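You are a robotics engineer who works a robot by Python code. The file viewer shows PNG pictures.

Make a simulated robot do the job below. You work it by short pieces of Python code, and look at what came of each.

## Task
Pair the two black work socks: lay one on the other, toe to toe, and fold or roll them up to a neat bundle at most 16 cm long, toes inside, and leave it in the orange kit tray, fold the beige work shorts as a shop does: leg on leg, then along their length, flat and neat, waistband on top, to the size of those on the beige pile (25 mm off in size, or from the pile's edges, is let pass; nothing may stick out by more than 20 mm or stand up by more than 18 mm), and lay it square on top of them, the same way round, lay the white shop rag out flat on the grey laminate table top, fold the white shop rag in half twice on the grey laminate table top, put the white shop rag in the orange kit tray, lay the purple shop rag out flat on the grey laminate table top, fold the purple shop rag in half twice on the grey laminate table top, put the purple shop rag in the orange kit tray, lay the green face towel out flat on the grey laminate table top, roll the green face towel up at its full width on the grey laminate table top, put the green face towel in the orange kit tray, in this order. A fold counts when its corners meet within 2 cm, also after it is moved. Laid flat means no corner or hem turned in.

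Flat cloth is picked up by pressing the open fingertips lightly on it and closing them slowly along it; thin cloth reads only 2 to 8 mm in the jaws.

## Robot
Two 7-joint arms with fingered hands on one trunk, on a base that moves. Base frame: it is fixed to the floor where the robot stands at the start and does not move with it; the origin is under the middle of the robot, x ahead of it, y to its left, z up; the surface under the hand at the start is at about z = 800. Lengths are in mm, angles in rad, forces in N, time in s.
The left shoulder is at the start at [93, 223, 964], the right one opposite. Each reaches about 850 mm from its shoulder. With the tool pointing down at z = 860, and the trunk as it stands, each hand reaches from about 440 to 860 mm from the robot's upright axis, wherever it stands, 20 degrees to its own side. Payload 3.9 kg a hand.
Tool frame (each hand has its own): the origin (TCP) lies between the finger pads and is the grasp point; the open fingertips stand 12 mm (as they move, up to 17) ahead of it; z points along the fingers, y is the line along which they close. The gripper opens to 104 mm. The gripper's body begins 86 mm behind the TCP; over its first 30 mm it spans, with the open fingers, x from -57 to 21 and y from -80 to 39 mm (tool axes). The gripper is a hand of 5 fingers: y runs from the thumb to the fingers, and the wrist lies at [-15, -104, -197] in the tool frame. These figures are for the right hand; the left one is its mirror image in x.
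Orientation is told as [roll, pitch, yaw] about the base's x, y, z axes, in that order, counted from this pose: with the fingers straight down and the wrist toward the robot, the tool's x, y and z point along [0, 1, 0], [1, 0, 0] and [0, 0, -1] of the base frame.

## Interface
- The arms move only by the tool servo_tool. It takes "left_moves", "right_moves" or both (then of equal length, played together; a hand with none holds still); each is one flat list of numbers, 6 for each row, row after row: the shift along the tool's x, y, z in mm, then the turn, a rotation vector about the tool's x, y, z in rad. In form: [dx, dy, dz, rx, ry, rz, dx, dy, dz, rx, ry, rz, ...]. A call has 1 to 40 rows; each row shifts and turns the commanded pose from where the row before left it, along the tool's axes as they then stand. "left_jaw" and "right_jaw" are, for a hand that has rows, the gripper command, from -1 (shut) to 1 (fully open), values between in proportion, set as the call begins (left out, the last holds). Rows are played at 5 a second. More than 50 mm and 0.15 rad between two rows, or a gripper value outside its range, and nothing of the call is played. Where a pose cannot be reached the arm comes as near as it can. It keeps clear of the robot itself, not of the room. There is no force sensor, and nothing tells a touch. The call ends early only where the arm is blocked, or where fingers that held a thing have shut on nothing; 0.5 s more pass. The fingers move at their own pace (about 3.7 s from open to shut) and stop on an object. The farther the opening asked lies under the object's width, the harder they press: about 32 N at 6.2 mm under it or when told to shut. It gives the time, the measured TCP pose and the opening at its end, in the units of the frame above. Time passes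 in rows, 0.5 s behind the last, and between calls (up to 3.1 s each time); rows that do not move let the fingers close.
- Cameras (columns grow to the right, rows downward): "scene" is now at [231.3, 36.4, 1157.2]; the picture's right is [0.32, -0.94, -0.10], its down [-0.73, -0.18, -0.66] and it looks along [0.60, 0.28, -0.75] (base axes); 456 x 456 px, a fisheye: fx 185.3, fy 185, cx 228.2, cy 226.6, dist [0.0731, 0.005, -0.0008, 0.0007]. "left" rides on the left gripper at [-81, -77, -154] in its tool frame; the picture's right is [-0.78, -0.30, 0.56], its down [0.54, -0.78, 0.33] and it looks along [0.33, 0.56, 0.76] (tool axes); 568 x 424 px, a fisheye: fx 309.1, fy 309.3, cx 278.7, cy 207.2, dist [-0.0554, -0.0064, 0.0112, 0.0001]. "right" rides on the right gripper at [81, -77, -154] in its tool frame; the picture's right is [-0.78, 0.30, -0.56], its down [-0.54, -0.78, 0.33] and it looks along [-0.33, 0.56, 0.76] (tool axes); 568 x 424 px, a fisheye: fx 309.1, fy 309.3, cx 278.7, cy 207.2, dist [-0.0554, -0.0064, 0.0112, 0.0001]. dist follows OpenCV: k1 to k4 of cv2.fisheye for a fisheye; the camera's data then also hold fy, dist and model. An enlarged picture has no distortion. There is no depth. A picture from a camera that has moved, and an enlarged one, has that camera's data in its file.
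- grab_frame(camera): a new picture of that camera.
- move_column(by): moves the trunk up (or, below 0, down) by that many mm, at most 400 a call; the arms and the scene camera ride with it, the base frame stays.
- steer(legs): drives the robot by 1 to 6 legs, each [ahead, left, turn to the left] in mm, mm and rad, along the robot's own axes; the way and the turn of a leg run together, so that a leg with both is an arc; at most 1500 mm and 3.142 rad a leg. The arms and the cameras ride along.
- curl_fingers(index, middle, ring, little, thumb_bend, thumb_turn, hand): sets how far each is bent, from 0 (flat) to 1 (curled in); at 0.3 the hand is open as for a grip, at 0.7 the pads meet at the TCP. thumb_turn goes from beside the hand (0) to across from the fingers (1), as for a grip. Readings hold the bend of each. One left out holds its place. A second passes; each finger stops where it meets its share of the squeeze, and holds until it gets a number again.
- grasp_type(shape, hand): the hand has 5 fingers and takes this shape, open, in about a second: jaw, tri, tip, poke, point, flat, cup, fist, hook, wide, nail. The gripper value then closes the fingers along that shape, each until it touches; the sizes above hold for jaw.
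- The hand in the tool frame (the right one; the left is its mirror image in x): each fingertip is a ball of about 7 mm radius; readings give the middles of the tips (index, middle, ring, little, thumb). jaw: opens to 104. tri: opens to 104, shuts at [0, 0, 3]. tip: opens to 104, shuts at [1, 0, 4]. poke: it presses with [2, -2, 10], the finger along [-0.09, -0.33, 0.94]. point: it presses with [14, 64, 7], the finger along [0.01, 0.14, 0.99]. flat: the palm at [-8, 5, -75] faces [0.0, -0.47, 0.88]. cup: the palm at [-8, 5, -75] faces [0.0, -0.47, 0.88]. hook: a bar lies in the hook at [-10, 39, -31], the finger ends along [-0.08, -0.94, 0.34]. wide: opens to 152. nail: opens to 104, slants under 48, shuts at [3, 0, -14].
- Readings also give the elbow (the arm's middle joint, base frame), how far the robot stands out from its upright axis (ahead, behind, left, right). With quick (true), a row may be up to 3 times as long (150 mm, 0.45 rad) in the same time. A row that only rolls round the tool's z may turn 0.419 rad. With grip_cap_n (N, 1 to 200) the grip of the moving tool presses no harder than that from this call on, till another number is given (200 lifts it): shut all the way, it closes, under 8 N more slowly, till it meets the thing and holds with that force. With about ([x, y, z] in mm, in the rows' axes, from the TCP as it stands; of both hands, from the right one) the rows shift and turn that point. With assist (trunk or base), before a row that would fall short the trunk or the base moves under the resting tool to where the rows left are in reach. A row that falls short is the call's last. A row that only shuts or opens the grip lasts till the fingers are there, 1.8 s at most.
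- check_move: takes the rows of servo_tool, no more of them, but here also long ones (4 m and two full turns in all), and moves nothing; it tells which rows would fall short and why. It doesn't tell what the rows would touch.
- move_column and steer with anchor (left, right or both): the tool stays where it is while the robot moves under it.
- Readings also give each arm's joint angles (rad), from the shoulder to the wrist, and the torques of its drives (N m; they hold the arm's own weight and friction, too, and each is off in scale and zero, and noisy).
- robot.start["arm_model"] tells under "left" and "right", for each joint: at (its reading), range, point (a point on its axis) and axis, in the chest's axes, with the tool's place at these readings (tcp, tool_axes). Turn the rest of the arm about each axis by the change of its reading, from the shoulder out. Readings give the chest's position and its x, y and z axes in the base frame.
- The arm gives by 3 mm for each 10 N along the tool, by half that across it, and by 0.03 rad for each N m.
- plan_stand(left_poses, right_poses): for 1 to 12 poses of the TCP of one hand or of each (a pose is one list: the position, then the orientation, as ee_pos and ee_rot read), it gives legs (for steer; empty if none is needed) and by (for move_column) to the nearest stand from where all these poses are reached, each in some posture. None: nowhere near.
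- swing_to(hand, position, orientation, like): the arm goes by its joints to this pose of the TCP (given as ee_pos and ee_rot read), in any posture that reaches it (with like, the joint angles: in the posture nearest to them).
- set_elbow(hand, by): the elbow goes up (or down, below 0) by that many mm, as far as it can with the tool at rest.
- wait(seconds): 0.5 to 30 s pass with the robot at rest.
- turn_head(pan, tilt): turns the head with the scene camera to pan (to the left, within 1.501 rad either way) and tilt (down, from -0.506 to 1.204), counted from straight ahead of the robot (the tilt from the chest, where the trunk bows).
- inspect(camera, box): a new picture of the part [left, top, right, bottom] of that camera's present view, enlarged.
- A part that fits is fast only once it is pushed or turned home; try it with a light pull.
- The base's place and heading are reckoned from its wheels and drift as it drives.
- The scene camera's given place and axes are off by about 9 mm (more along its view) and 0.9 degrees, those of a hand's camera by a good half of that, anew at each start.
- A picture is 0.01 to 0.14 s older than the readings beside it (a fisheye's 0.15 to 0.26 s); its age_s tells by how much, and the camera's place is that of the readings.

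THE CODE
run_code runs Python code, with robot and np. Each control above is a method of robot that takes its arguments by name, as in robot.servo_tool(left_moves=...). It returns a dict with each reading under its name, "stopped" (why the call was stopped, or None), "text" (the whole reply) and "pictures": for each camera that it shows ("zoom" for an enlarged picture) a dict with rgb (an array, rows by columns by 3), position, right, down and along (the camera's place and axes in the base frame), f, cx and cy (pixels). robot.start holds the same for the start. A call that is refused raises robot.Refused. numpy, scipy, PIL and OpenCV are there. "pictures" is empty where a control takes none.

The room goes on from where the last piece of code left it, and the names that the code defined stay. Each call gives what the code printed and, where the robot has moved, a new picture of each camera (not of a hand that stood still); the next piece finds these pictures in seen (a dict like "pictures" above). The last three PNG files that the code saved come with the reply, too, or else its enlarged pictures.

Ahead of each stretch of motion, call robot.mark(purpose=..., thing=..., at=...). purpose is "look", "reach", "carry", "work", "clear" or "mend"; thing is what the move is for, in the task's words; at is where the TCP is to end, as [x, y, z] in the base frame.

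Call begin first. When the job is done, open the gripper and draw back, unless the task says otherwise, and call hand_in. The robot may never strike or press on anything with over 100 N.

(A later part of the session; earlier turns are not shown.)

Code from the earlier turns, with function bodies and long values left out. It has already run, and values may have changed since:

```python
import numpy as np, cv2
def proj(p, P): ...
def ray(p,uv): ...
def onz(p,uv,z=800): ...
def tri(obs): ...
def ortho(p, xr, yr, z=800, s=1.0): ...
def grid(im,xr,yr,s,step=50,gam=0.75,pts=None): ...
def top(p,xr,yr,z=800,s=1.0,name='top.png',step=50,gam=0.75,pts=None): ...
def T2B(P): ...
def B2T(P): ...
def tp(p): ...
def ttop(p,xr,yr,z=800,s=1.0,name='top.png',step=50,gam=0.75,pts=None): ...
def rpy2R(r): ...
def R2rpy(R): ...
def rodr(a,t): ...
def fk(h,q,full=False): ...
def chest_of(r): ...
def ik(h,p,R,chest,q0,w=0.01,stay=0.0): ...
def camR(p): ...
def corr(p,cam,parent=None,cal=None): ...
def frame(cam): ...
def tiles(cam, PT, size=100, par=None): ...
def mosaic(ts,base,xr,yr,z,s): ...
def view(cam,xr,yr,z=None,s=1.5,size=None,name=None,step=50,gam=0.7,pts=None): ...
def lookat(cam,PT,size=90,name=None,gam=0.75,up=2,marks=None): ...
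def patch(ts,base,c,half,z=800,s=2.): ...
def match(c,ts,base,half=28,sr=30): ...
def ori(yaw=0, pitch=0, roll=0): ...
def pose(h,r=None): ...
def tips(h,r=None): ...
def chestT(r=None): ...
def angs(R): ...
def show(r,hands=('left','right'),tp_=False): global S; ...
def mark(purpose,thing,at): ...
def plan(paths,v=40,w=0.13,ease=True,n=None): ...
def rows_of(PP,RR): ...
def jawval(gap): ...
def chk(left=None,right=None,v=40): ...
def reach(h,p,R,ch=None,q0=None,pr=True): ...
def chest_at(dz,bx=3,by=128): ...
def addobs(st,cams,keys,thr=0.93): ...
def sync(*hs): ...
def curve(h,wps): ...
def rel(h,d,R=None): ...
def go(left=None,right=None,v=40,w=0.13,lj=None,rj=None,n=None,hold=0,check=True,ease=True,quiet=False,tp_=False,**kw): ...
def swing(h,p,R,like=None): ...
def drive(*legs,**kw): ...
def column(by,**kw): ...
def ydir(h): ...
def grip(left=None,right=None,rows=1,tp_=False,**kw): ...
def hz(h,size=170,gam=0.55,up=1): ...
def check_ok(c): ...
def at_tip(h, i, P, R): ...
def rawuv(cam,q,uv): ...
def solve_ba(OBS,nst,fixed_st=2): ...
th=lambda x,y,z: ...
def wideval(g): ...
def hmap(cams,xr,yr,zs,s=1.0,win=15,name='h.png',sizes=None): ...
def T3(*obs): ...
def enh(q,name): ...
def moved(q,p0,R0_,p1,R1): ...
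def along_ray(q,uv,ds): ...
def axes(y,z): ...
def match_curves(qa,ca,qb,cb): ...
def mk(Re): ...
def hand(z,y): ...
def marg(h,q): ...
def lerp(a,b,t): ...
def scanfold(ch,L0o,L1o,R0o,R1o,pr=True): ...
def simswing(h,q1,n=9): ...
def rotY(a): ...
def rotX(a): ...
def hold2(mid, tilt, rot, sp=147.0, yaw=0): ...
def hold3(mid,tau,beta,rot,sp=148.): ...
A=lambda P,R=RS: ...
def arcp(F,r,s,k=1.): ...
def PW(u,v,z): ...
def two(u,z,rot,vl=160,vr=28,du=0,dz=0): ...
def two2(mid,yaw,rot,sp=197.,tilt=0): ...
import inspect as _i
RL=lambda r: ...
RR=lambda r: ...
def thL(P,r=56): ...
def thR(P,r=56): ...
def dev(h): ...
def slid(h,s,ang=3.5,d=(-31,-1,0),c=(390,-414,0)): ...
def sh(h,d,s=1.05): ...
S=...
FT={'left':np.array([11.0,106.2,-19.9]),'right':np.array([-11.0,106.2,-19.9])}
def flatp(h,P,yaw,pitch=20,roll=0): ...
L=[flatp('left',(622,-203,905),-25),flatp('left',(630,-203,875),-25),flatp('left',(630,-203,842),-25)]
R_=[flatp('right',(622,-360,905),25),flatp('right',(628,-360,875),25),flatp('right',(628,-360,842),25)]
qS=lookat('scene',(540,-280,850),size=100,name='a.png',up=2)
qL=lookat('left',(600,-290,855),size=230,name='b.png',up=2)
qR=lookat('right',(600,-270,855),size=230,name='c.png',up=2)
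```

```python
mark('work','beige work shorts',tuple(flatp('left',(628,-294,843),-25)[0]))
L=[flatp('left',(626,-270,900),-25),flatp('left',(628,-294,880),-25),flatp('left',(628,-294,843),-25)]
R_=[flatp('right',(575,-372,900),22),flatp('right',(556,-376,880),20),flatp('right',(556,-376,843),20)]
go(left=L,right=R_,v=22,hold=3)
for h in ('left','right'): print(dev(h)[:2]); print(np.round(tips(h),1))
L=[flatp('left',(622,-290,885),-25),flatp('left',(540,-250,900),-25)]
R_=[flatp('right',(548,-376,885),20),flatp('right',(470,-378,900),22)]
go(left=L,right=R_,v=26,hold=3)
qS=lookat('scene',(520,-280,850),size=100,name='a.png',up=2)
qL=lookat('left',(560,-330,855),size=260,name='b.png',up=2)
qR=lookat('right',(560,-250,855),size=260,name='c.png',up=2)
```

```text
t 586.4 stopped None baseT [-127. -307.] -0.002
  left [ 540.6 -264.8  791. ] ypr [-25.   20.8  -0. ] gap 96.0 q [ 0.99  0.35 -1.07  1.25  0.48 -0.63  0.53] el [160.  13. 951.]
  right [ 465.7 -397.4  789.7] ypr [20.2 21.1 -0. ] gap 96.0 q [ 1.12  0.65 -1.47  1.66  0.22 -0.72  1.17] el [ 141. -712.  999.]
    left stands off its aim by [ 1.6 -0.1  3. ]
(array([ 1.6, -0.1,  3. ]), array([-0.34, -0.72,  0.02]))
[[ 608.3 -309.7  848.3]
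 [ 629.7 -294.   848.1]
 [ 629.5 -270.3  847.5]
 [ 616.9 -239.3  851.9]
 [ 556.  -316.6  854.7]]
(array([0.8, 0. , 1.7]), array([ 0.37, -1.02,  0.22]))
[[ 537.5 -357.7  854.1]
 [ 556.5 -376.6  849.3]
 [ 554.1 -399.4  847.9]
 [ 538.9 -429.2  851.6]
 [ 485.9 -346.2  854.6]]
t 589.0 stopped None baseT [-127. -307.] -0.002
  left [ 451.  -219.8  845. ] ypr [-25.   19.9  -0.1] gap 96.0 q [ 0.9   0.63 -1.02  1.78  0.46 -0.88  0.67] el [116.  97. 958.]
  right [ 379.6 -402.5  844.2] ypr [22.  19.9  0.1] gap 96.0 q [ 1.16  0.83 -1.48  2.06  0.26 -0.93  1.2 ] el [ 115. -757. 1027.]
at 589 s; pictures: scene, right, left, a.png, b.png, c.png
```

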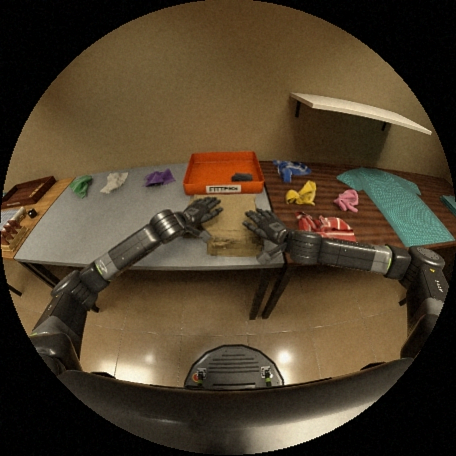

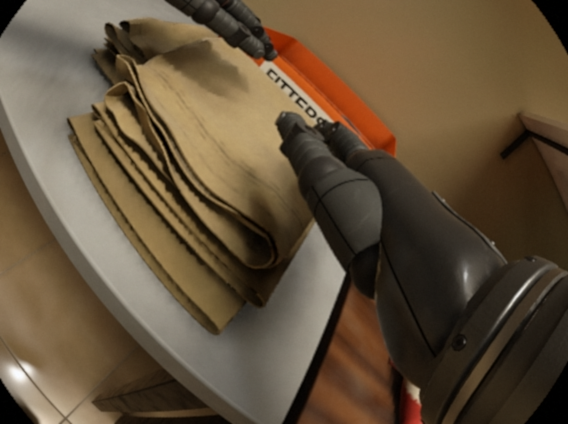

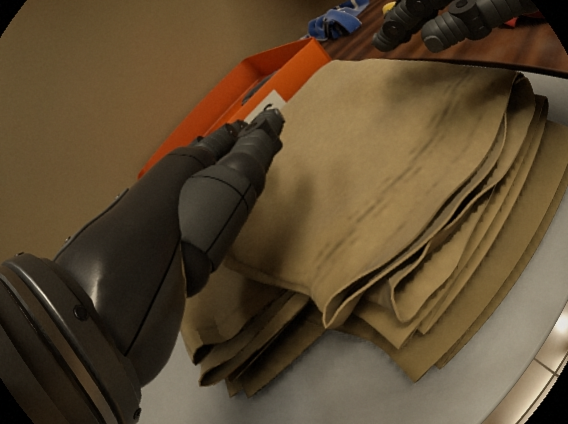

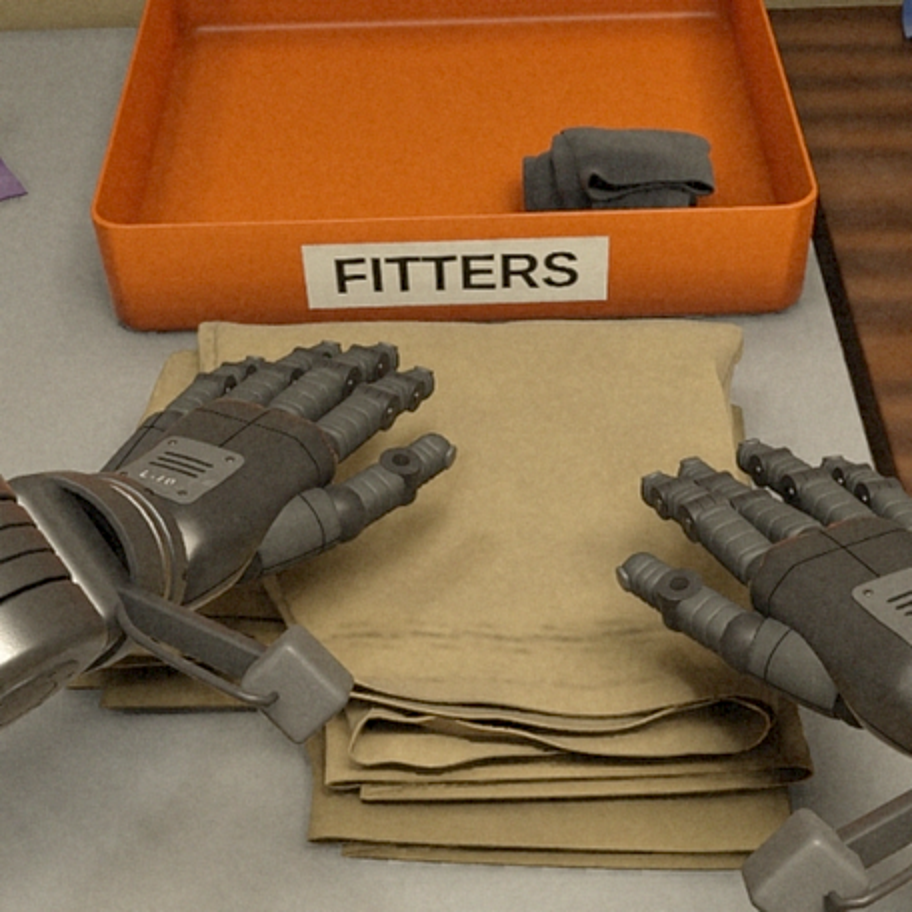

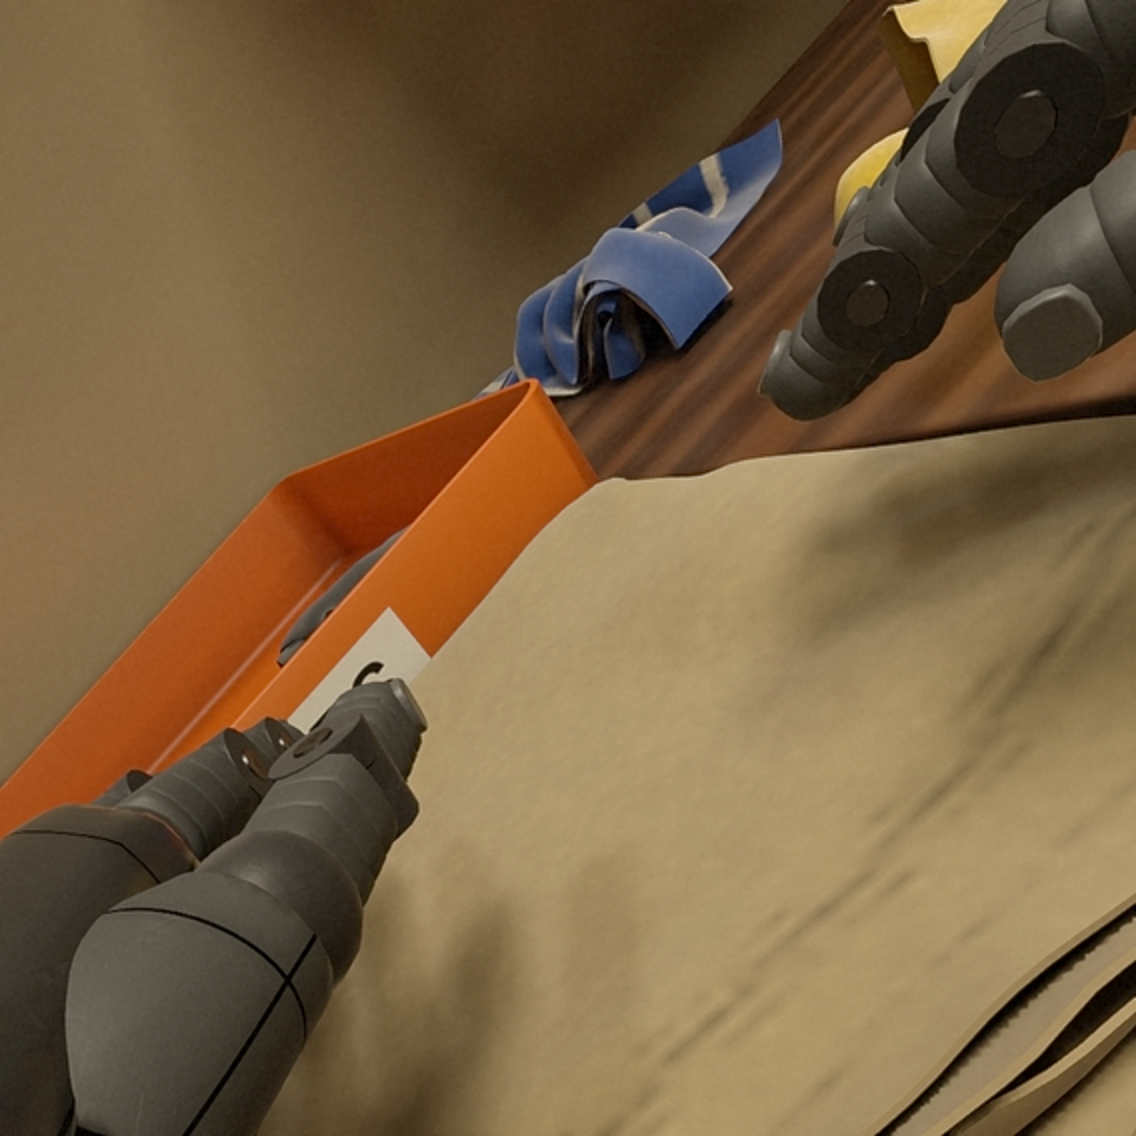

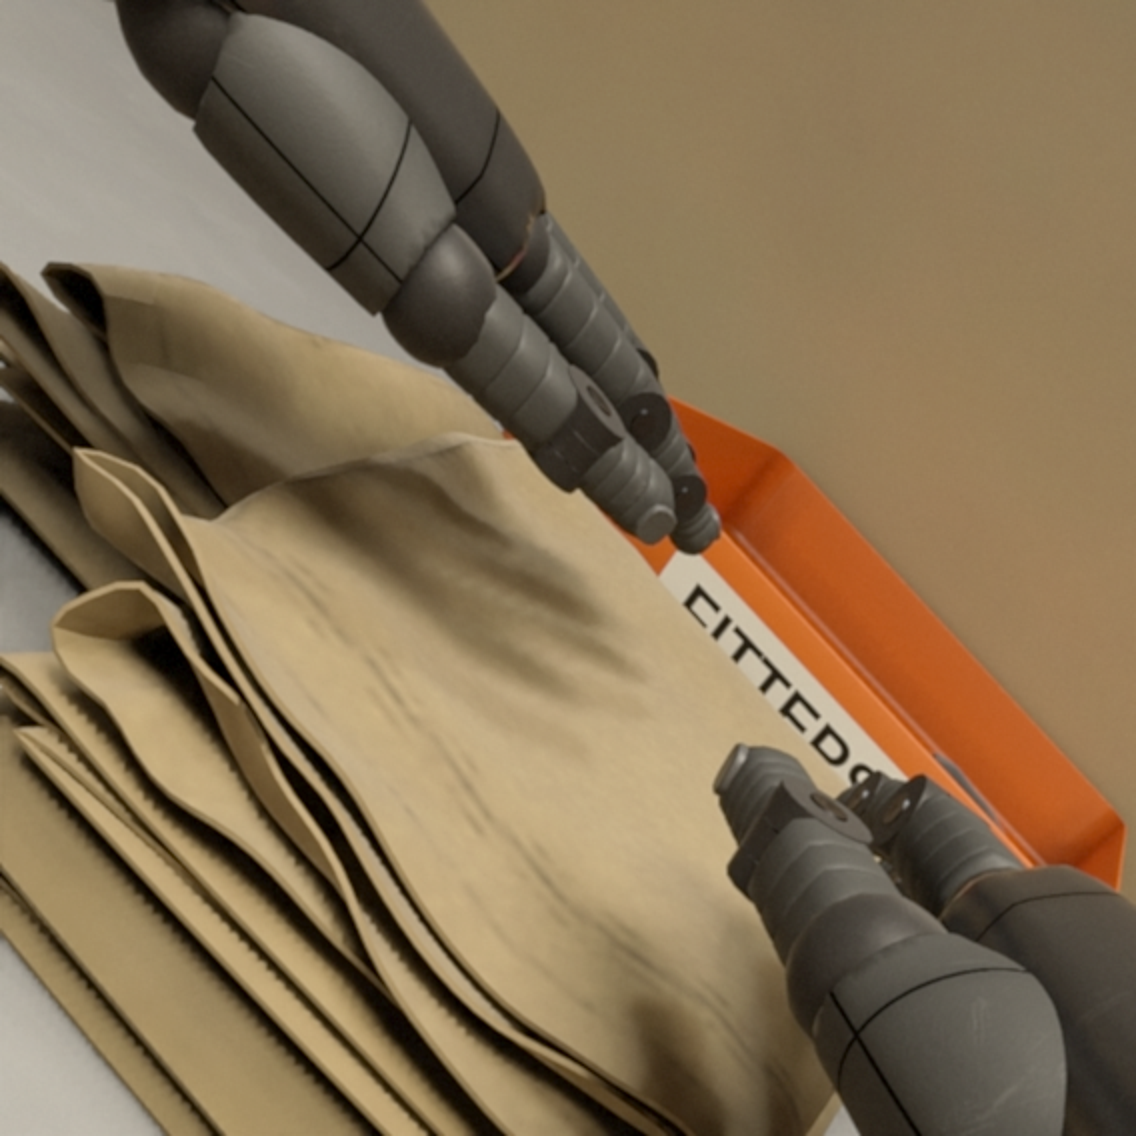

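```python
print('crease R',T3((qL,(612,479)),(qS,(740,328))))
print('crease L',T3((qR,(520,443)),(qS,(203,324))))
mark('work','beige work shorts',tuple(flatp('left',(402,-256,842),-25)[0]))
L=[flatp('left',(430,-254,897),-25),flatp('left',(402,-256,878),-25),flatp('left',(402,-256,842),-25)]
R_=[flatp('right',(420,-368,897),25),flatp('right',(402,-364,878),25),flatp('right',(402,-364,842),25)]
print(chk(left=L,right=R_)['text'][:200])
go(left=L,right=R_,v=24,hold=3)
for h in ('left','right'): print(dev(h)[:2]); print(np.round(tips(h),1))
mark('clear','beige work shorts',(560,-110,950))
L=[flatp('left',(404,-254,890),-25),((440,-150,915),ori(-15,14,-8)),((570,-110,950),ori(0,5,-20))]
R_=[flatp('right',(404,-366,890),25),((440,-420,915),ori(15,14,8)),((560,-430,950),ori(0,5,20))]
print(chk(left=L,right=R_)['text'][:200])
go(left=L,right=R_,v=36,hold=3)
v1=view('scene',(300,720),(-470,-60),z=850,s=2,name='a.png')
v2=view('left',(300,720),(-470,-60),z=850,s=2,name='b.png')
v3=view('right',(300,720),(-470,-60),z=850,s=2,name='c.png')
```

```text
[ 615.3 -417.1  853.1] [1.2 1.2]
crease R [ 615.31 -417.14  853.11]
[ 625.9 -150.9  852.7] [3.4 3.4]
crease L [ 625.9  -150.94  852.72]
every row is in reach
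left fingertips at the last pose, as now bent (base frame): [[451.0, -124.0, 844.0], [465.0, -103.0, 841.0], [457.0, -80.0, 843.0], [434.0, -55.0, 847.0], [404.0, -148.0, 851.0]]
t 591.8 stopped None baseT [-127. -307.] -0.002
  left [ 312.8 -225.8  788.6] ypr [-25.   20.4  -0.1] gap 0.0 q [ 0.56  0.75 -1.06  2.16  0.05 -0.96  0.92] el [ 33. 129. 918.]
  right [ 313.1 -392.3  787.7] ypr [25.2 20.6  0. ] gap 96.0 q [ 0.96  0.86 -1.53  2.16 -0.03 -0.93  1.3 ] el [  84. -763.  990.]
(array([-0.2,  0.9,  1.6]), array([-0.27, -0.31, -0.02]))
[[ 380.8 -270.9  845.4]
 [ 402.  -254.7  844.9]
 [ 401.9 -231.   845.2]
 [ 389.6 -200.5  849. ]
 [ 328.6 -277.7  852.1]]
(array([0.1, 1.1, 0.7]), array([ 0.27, -0.57,  0.21]))
[[ 382.4 -348.1  845.7]
 [ 399.8 -361.5  849.1]
 [ 402.2 -385.9  845.2]
 [ 389.3 -417.3  849.2]
 [ 327.7 -339.2  851.4]]
every row is in reach
left fingertips at the last pose, as now bent (base frame): [[661.0, 122.0, 986.0], [666.0, 144.0, 974.0], [650.0, 162.0, 970.0], [620.0, 178.0, 971.0], [628.0, 90.0, 1013.0]]
ri
t 595.9 stopped None baseT [-127. -307.] -0.002
  left [ 569.7 -108.5  949.8] ypr [  0.1   4.9 -20.1] gap 0.0 q [ 1.24  0.55 -0.82  1.19  1.   -1.1   0.53] el [ 175.   76. 1035.]
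  right [ 560.3 -429.3  950.7] ypr [ 0.3  5.1 19.9] gap 0.0 q [ 1.48  0.55 -1.32  1.26  1.12 -0.92  0.85] el [ 190. -684. 1092.]
at 596 s; pictures: scene, right, left, a.png, b.png, c.png
```

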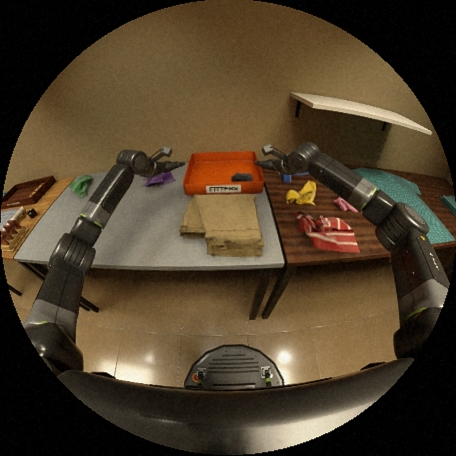

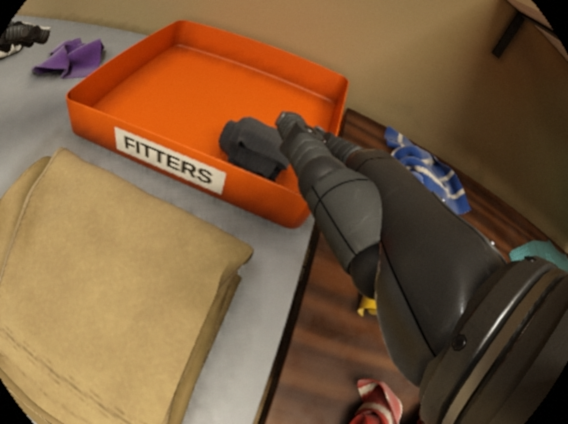

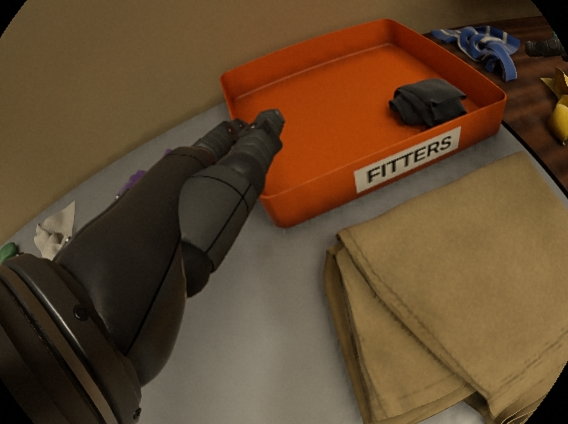

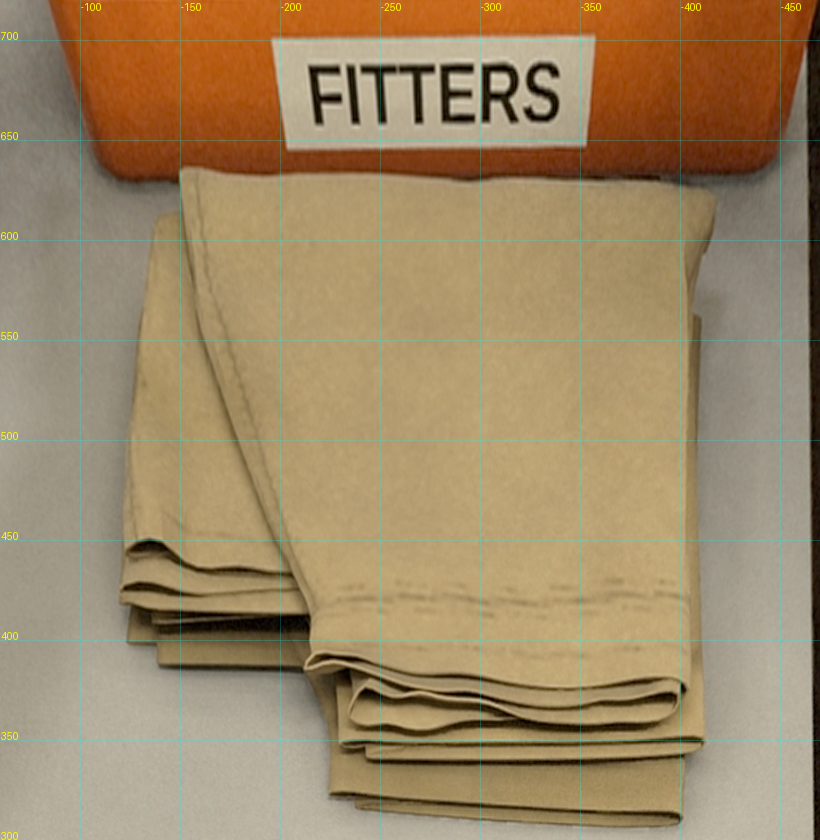

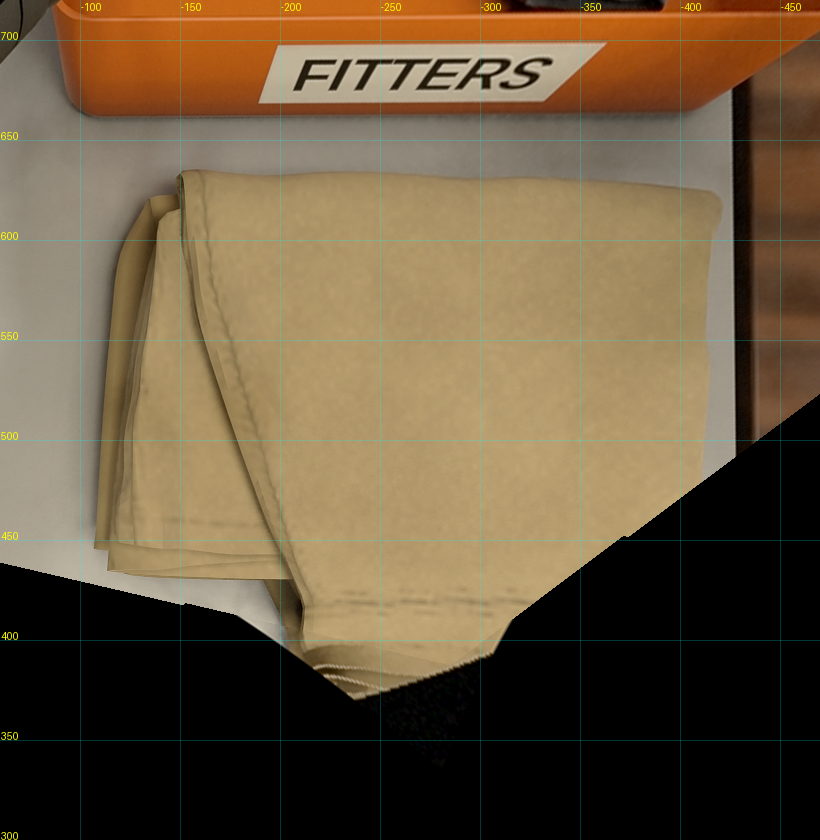

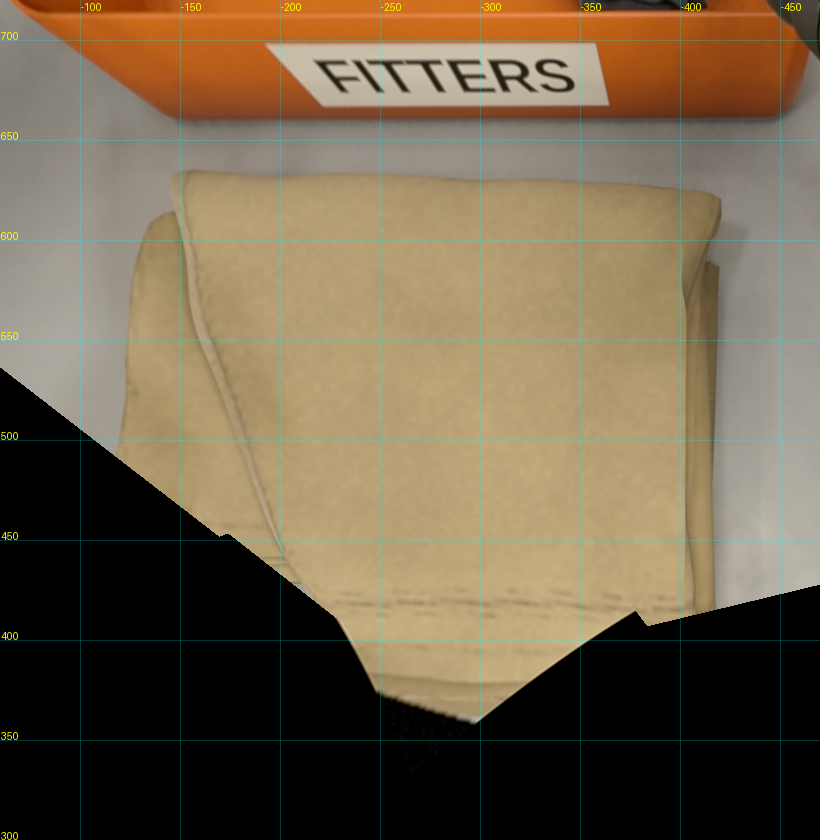

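```python
out=hmap(['left','right'],(400,640),(-420,-110),np.arange(830,880,1.0),s=2.0,win=31,name='h.png')
qS=lookat('scene',(500,-280,850),size=95,name='a.png',up=2)
```

```text
at 596 s; pictures: h.png, a.png
```

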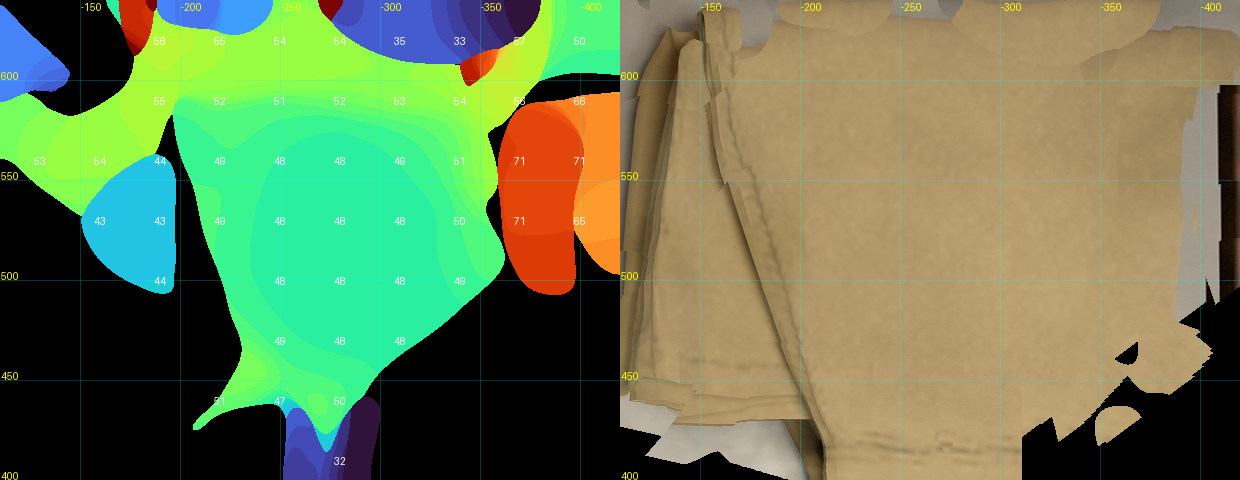

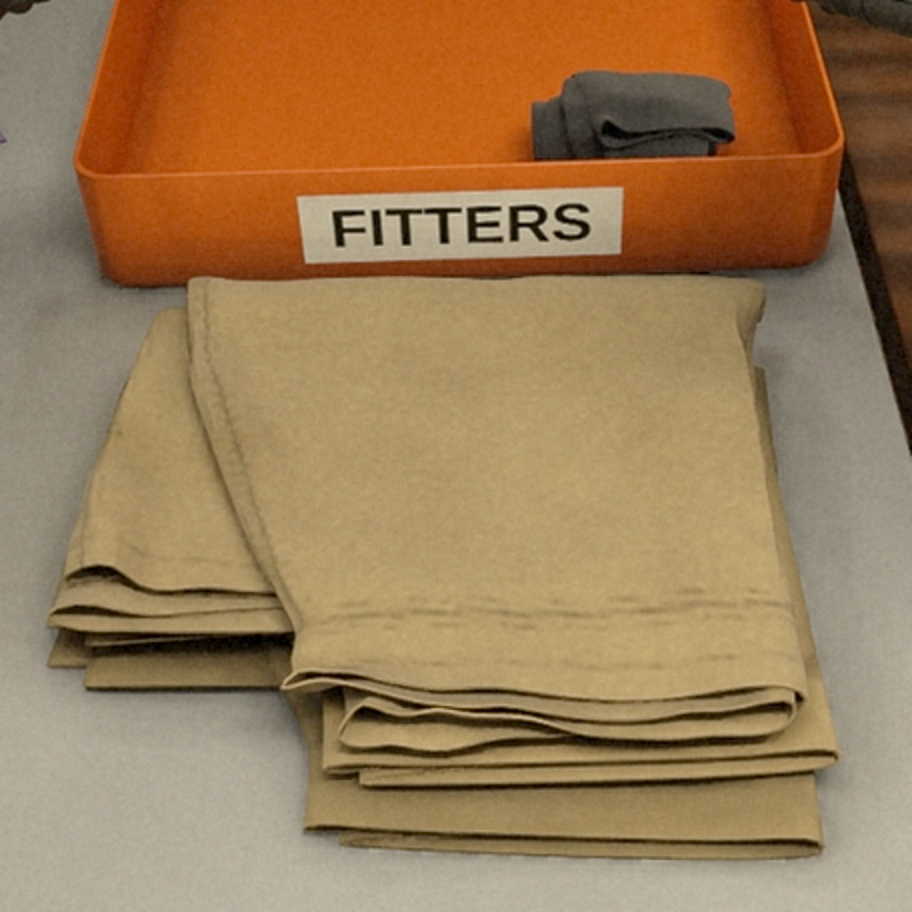

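```python
qS=lookat('scene',(876,400,820),size=50,name='a.png',up=2)
qL=lookat('left',(876,400,820),size=100,name='b.png',up=2)
print(S['stands out'],S['trunk travel left (down, up)'],S['chest position'])
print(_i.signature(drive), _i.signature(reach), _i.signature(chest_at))
```

```text
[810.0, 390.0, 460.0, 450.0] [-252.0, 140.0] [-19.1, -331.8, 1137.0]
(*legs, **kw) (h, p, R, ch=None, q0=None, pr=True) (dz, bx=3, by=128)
at 596 s; pictures: a.png, b.png
```

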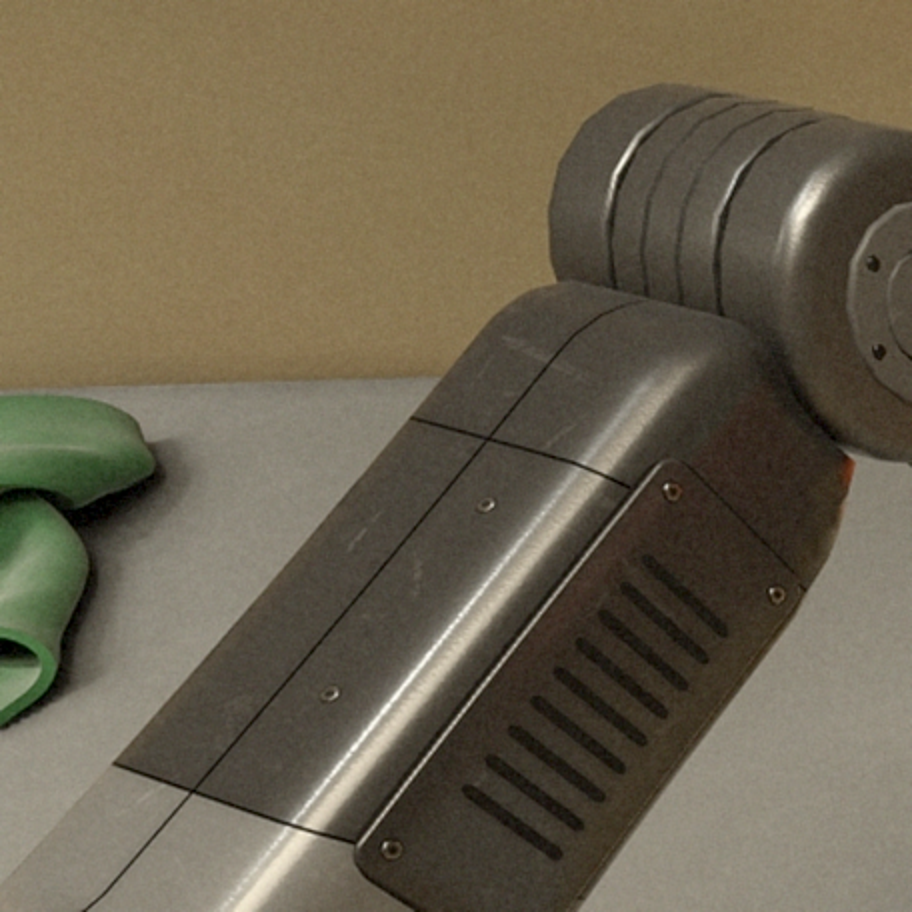

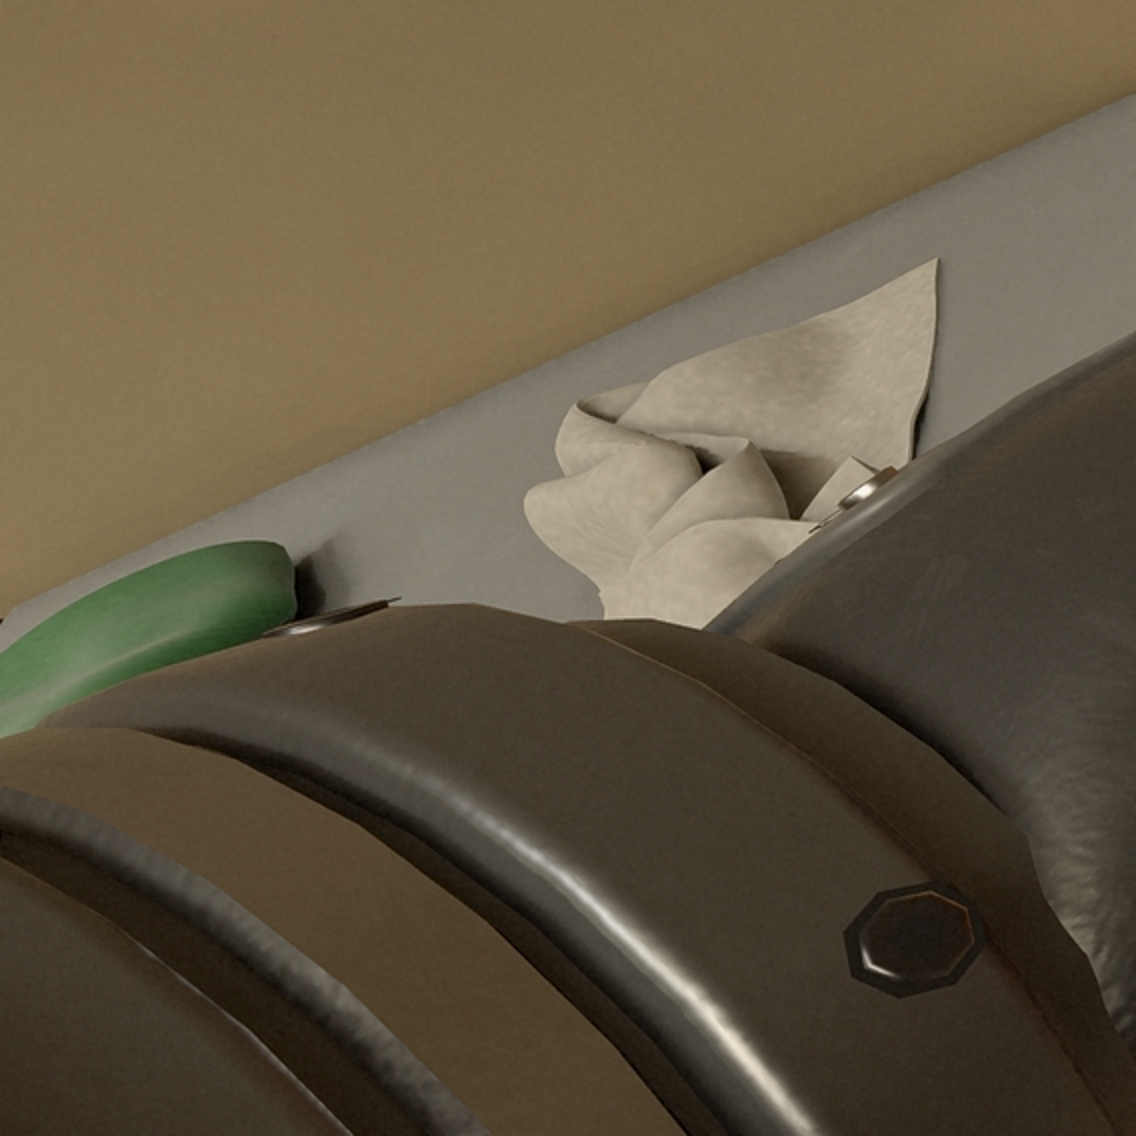

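```python
mark('reach','white shop rag',(777,240,950))
drive([207,670,0])
for h in ('left','right'):
    S=robot.grasp_type(shape='tip',hand=h)
sync()
print(pose('left')[0],pose('right')[0])
qS=lookat('scene',(876,400,820),size=55,name='a.png',up=2)
qL=lookat('left',(876,400,820),size=220,name='b.png',up=2)
qR=lookat('right',(876,400,820),size=220,name='c.png',up=2)
```

```text
t 600.2 stopped None baseT [ 88. 371.] -0.004
  left [781.  567.5 949.5] ypr [  0.1   4.9 -20.1] gap 0.0 q [ 1.24  0.55 -0.82  1.19  1.   -1.1   0.53] el [ 387.  751. 1035.]
  right [771.4 246.  950.2] ypr [ 0.3  5.1 19.9] gap 0.0 q [ 1.48  0.56 -1.32  1.26  1.13 -0.92  0.85] el [ 402.  -10. 1092.]
[780.83 567.04 949.8 ] [770.97 245.52 950.3 ]
at 604 s; pictures: scene, right, left, a.png, b.png, c.png
```

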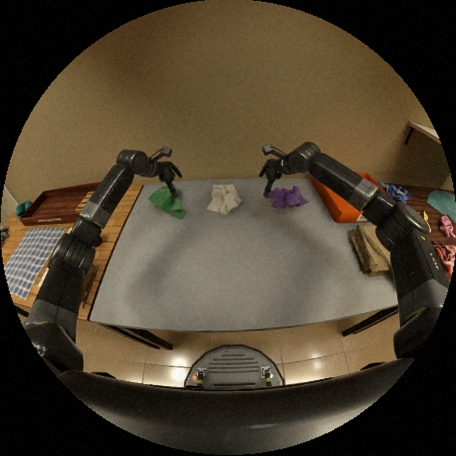

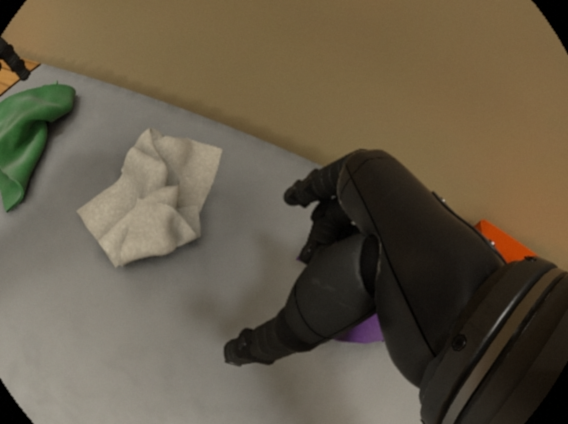

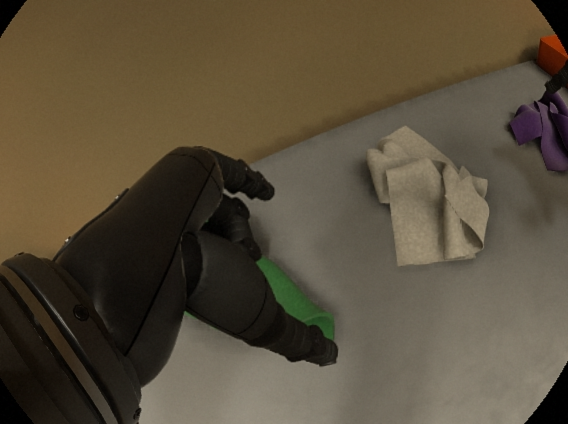

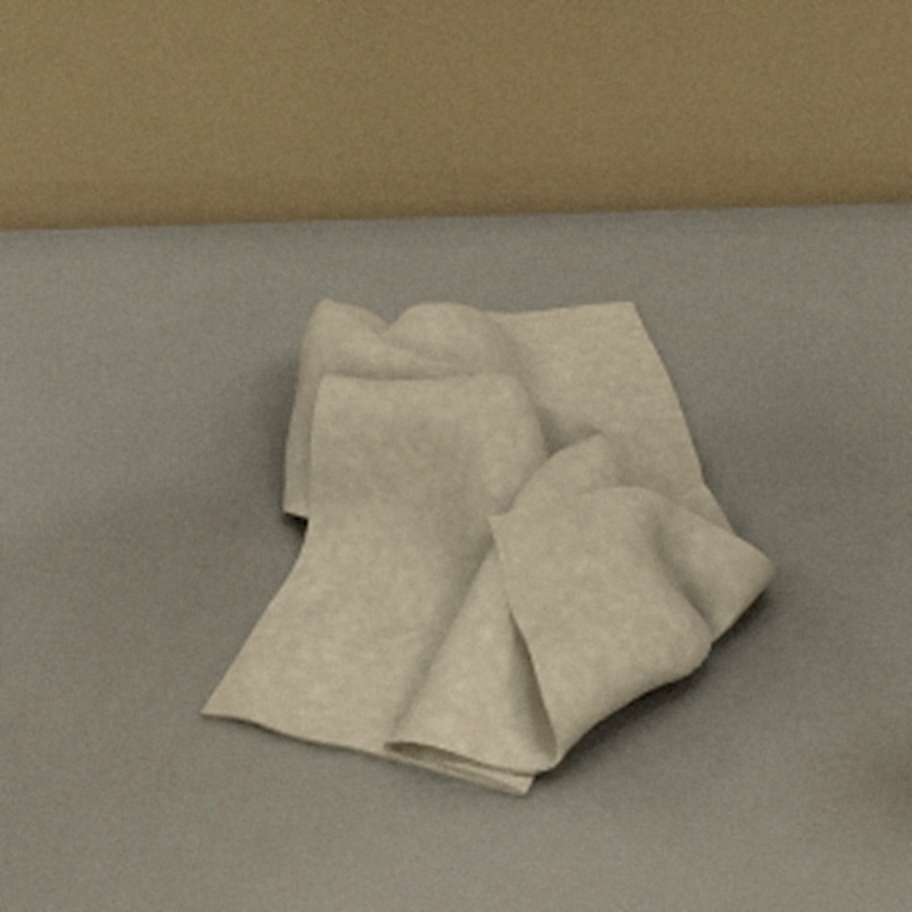

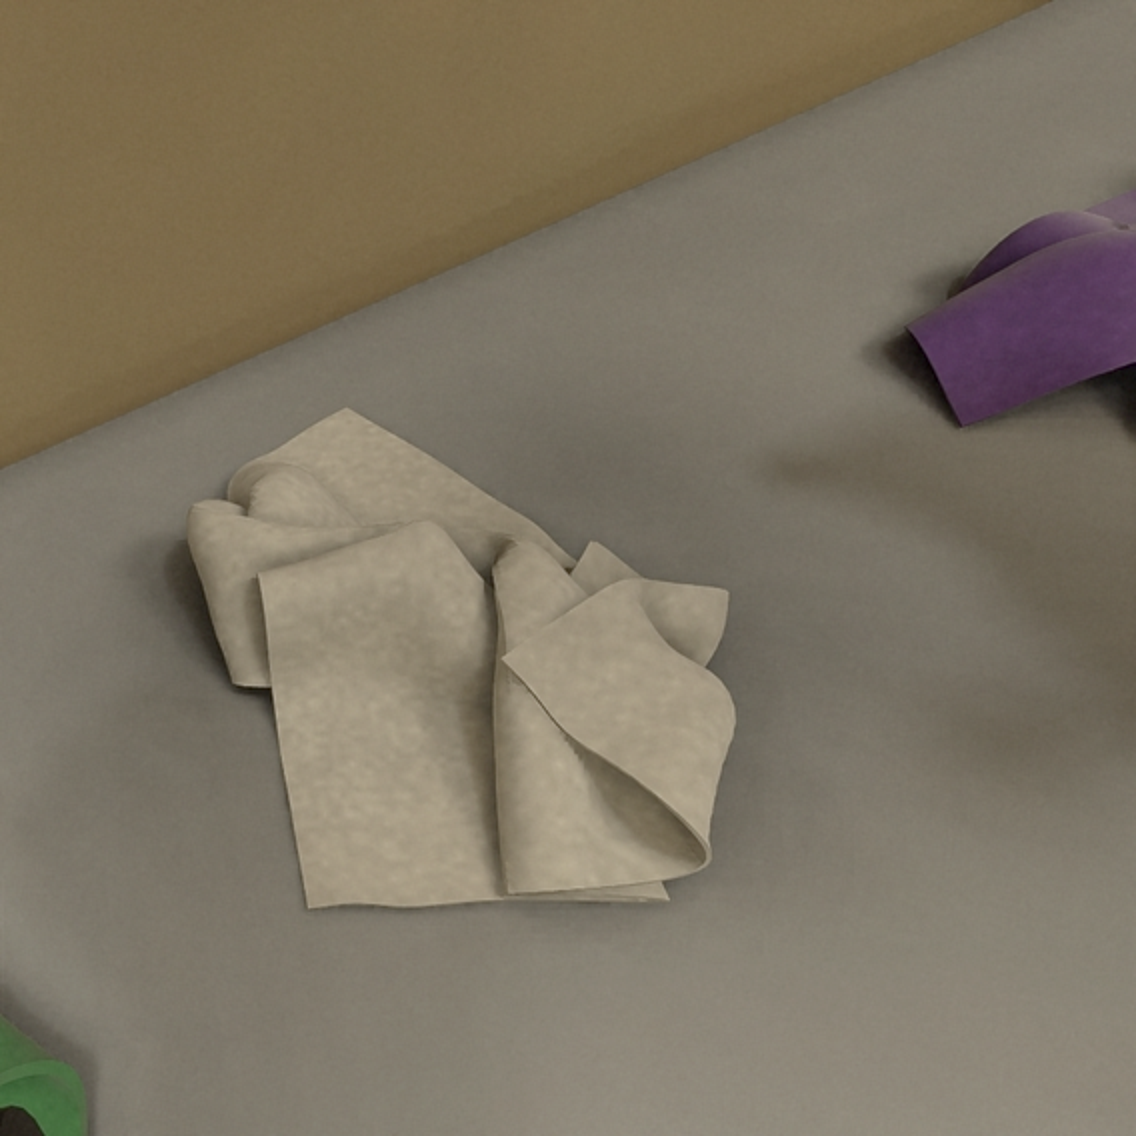

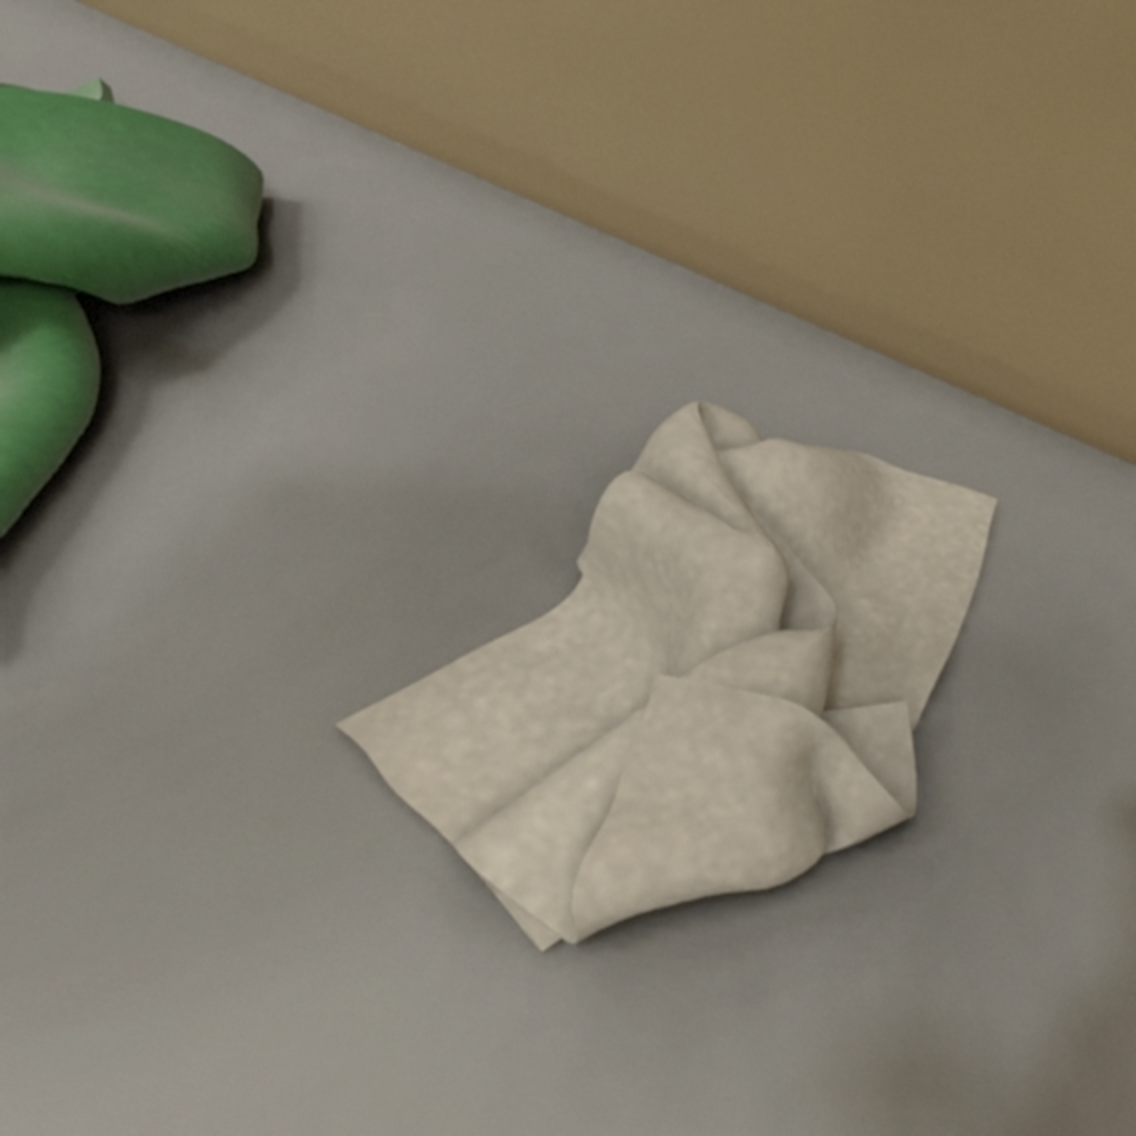

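```python
A=T3((qS,(202,713)),(qL,(309,908)),(qR,(337,725)))
F1=T3((qS,(527,794)),(qL,(669,900)),(qR,(543,950)))
F2=T3((qS,(386,745)),(qL,(509,893)),(qR,(457,843)))
F3=T3((qS,(555,762)),(qL,(710,855)),(qR,(572,935)))
B=T3((qS,(490,517)),(qL,(503,658)),(qR,(656,675)))
C=T3((qS,(632,303)),(qL,(347,408)),(qR,(997,499)))
Bm=T3((qS,(625,487)),(qL,(635,580)),(qR,(810,708)))
E=T3((qS,(773,568)),(qL,(728,591)),(qR,(915,815)))
D1=T3((qS,(320,378)),(qL,(260,575)),(qR,(622,473)))
pk=T3((qS,(600,433)),(qL,(515,540)),(qR,(830,627)))
n=np.linalg.norm
print(n(A-F1),n(F1-F2),n(F2-F3),n(F3-B))
v1=view('left',(720,1020),(280,540),z=825,s=3,name='a.png',step=20)
v2=view('right',(720,1020),(280,540),z=825,s=3,name='b.png',step=20)
```

```text
[801.7 474.3 800.1] [0.1 0.3 0.4]
[765.4 386.3 801.2] [0.3 0.2 0.4]
[782.4 423.  804.1] [0.7 0.3 0.8]
[768.1 377.5 812.7] [2.2 2.4 0.4]
[836.4 394.6 837.4] [0.3 0.4 0.6]
[991.5 350.5 800.5] [0.8 0.3 0.6]
[841.5 353.8 843.2] [4.5 1.8 3.1]
[838.7 315.4 816.3] [2.  1.  1.6]
[894.4 441.6 843.7] [1.2 1.7 1. ]
[876.4 363.3 834.9] [0.9 0.7 0.8]
95.21610806400348 40.59543087065506 48.49198433218205 74.63779363053078
at 609 s; pictures: a.png, b.png
```

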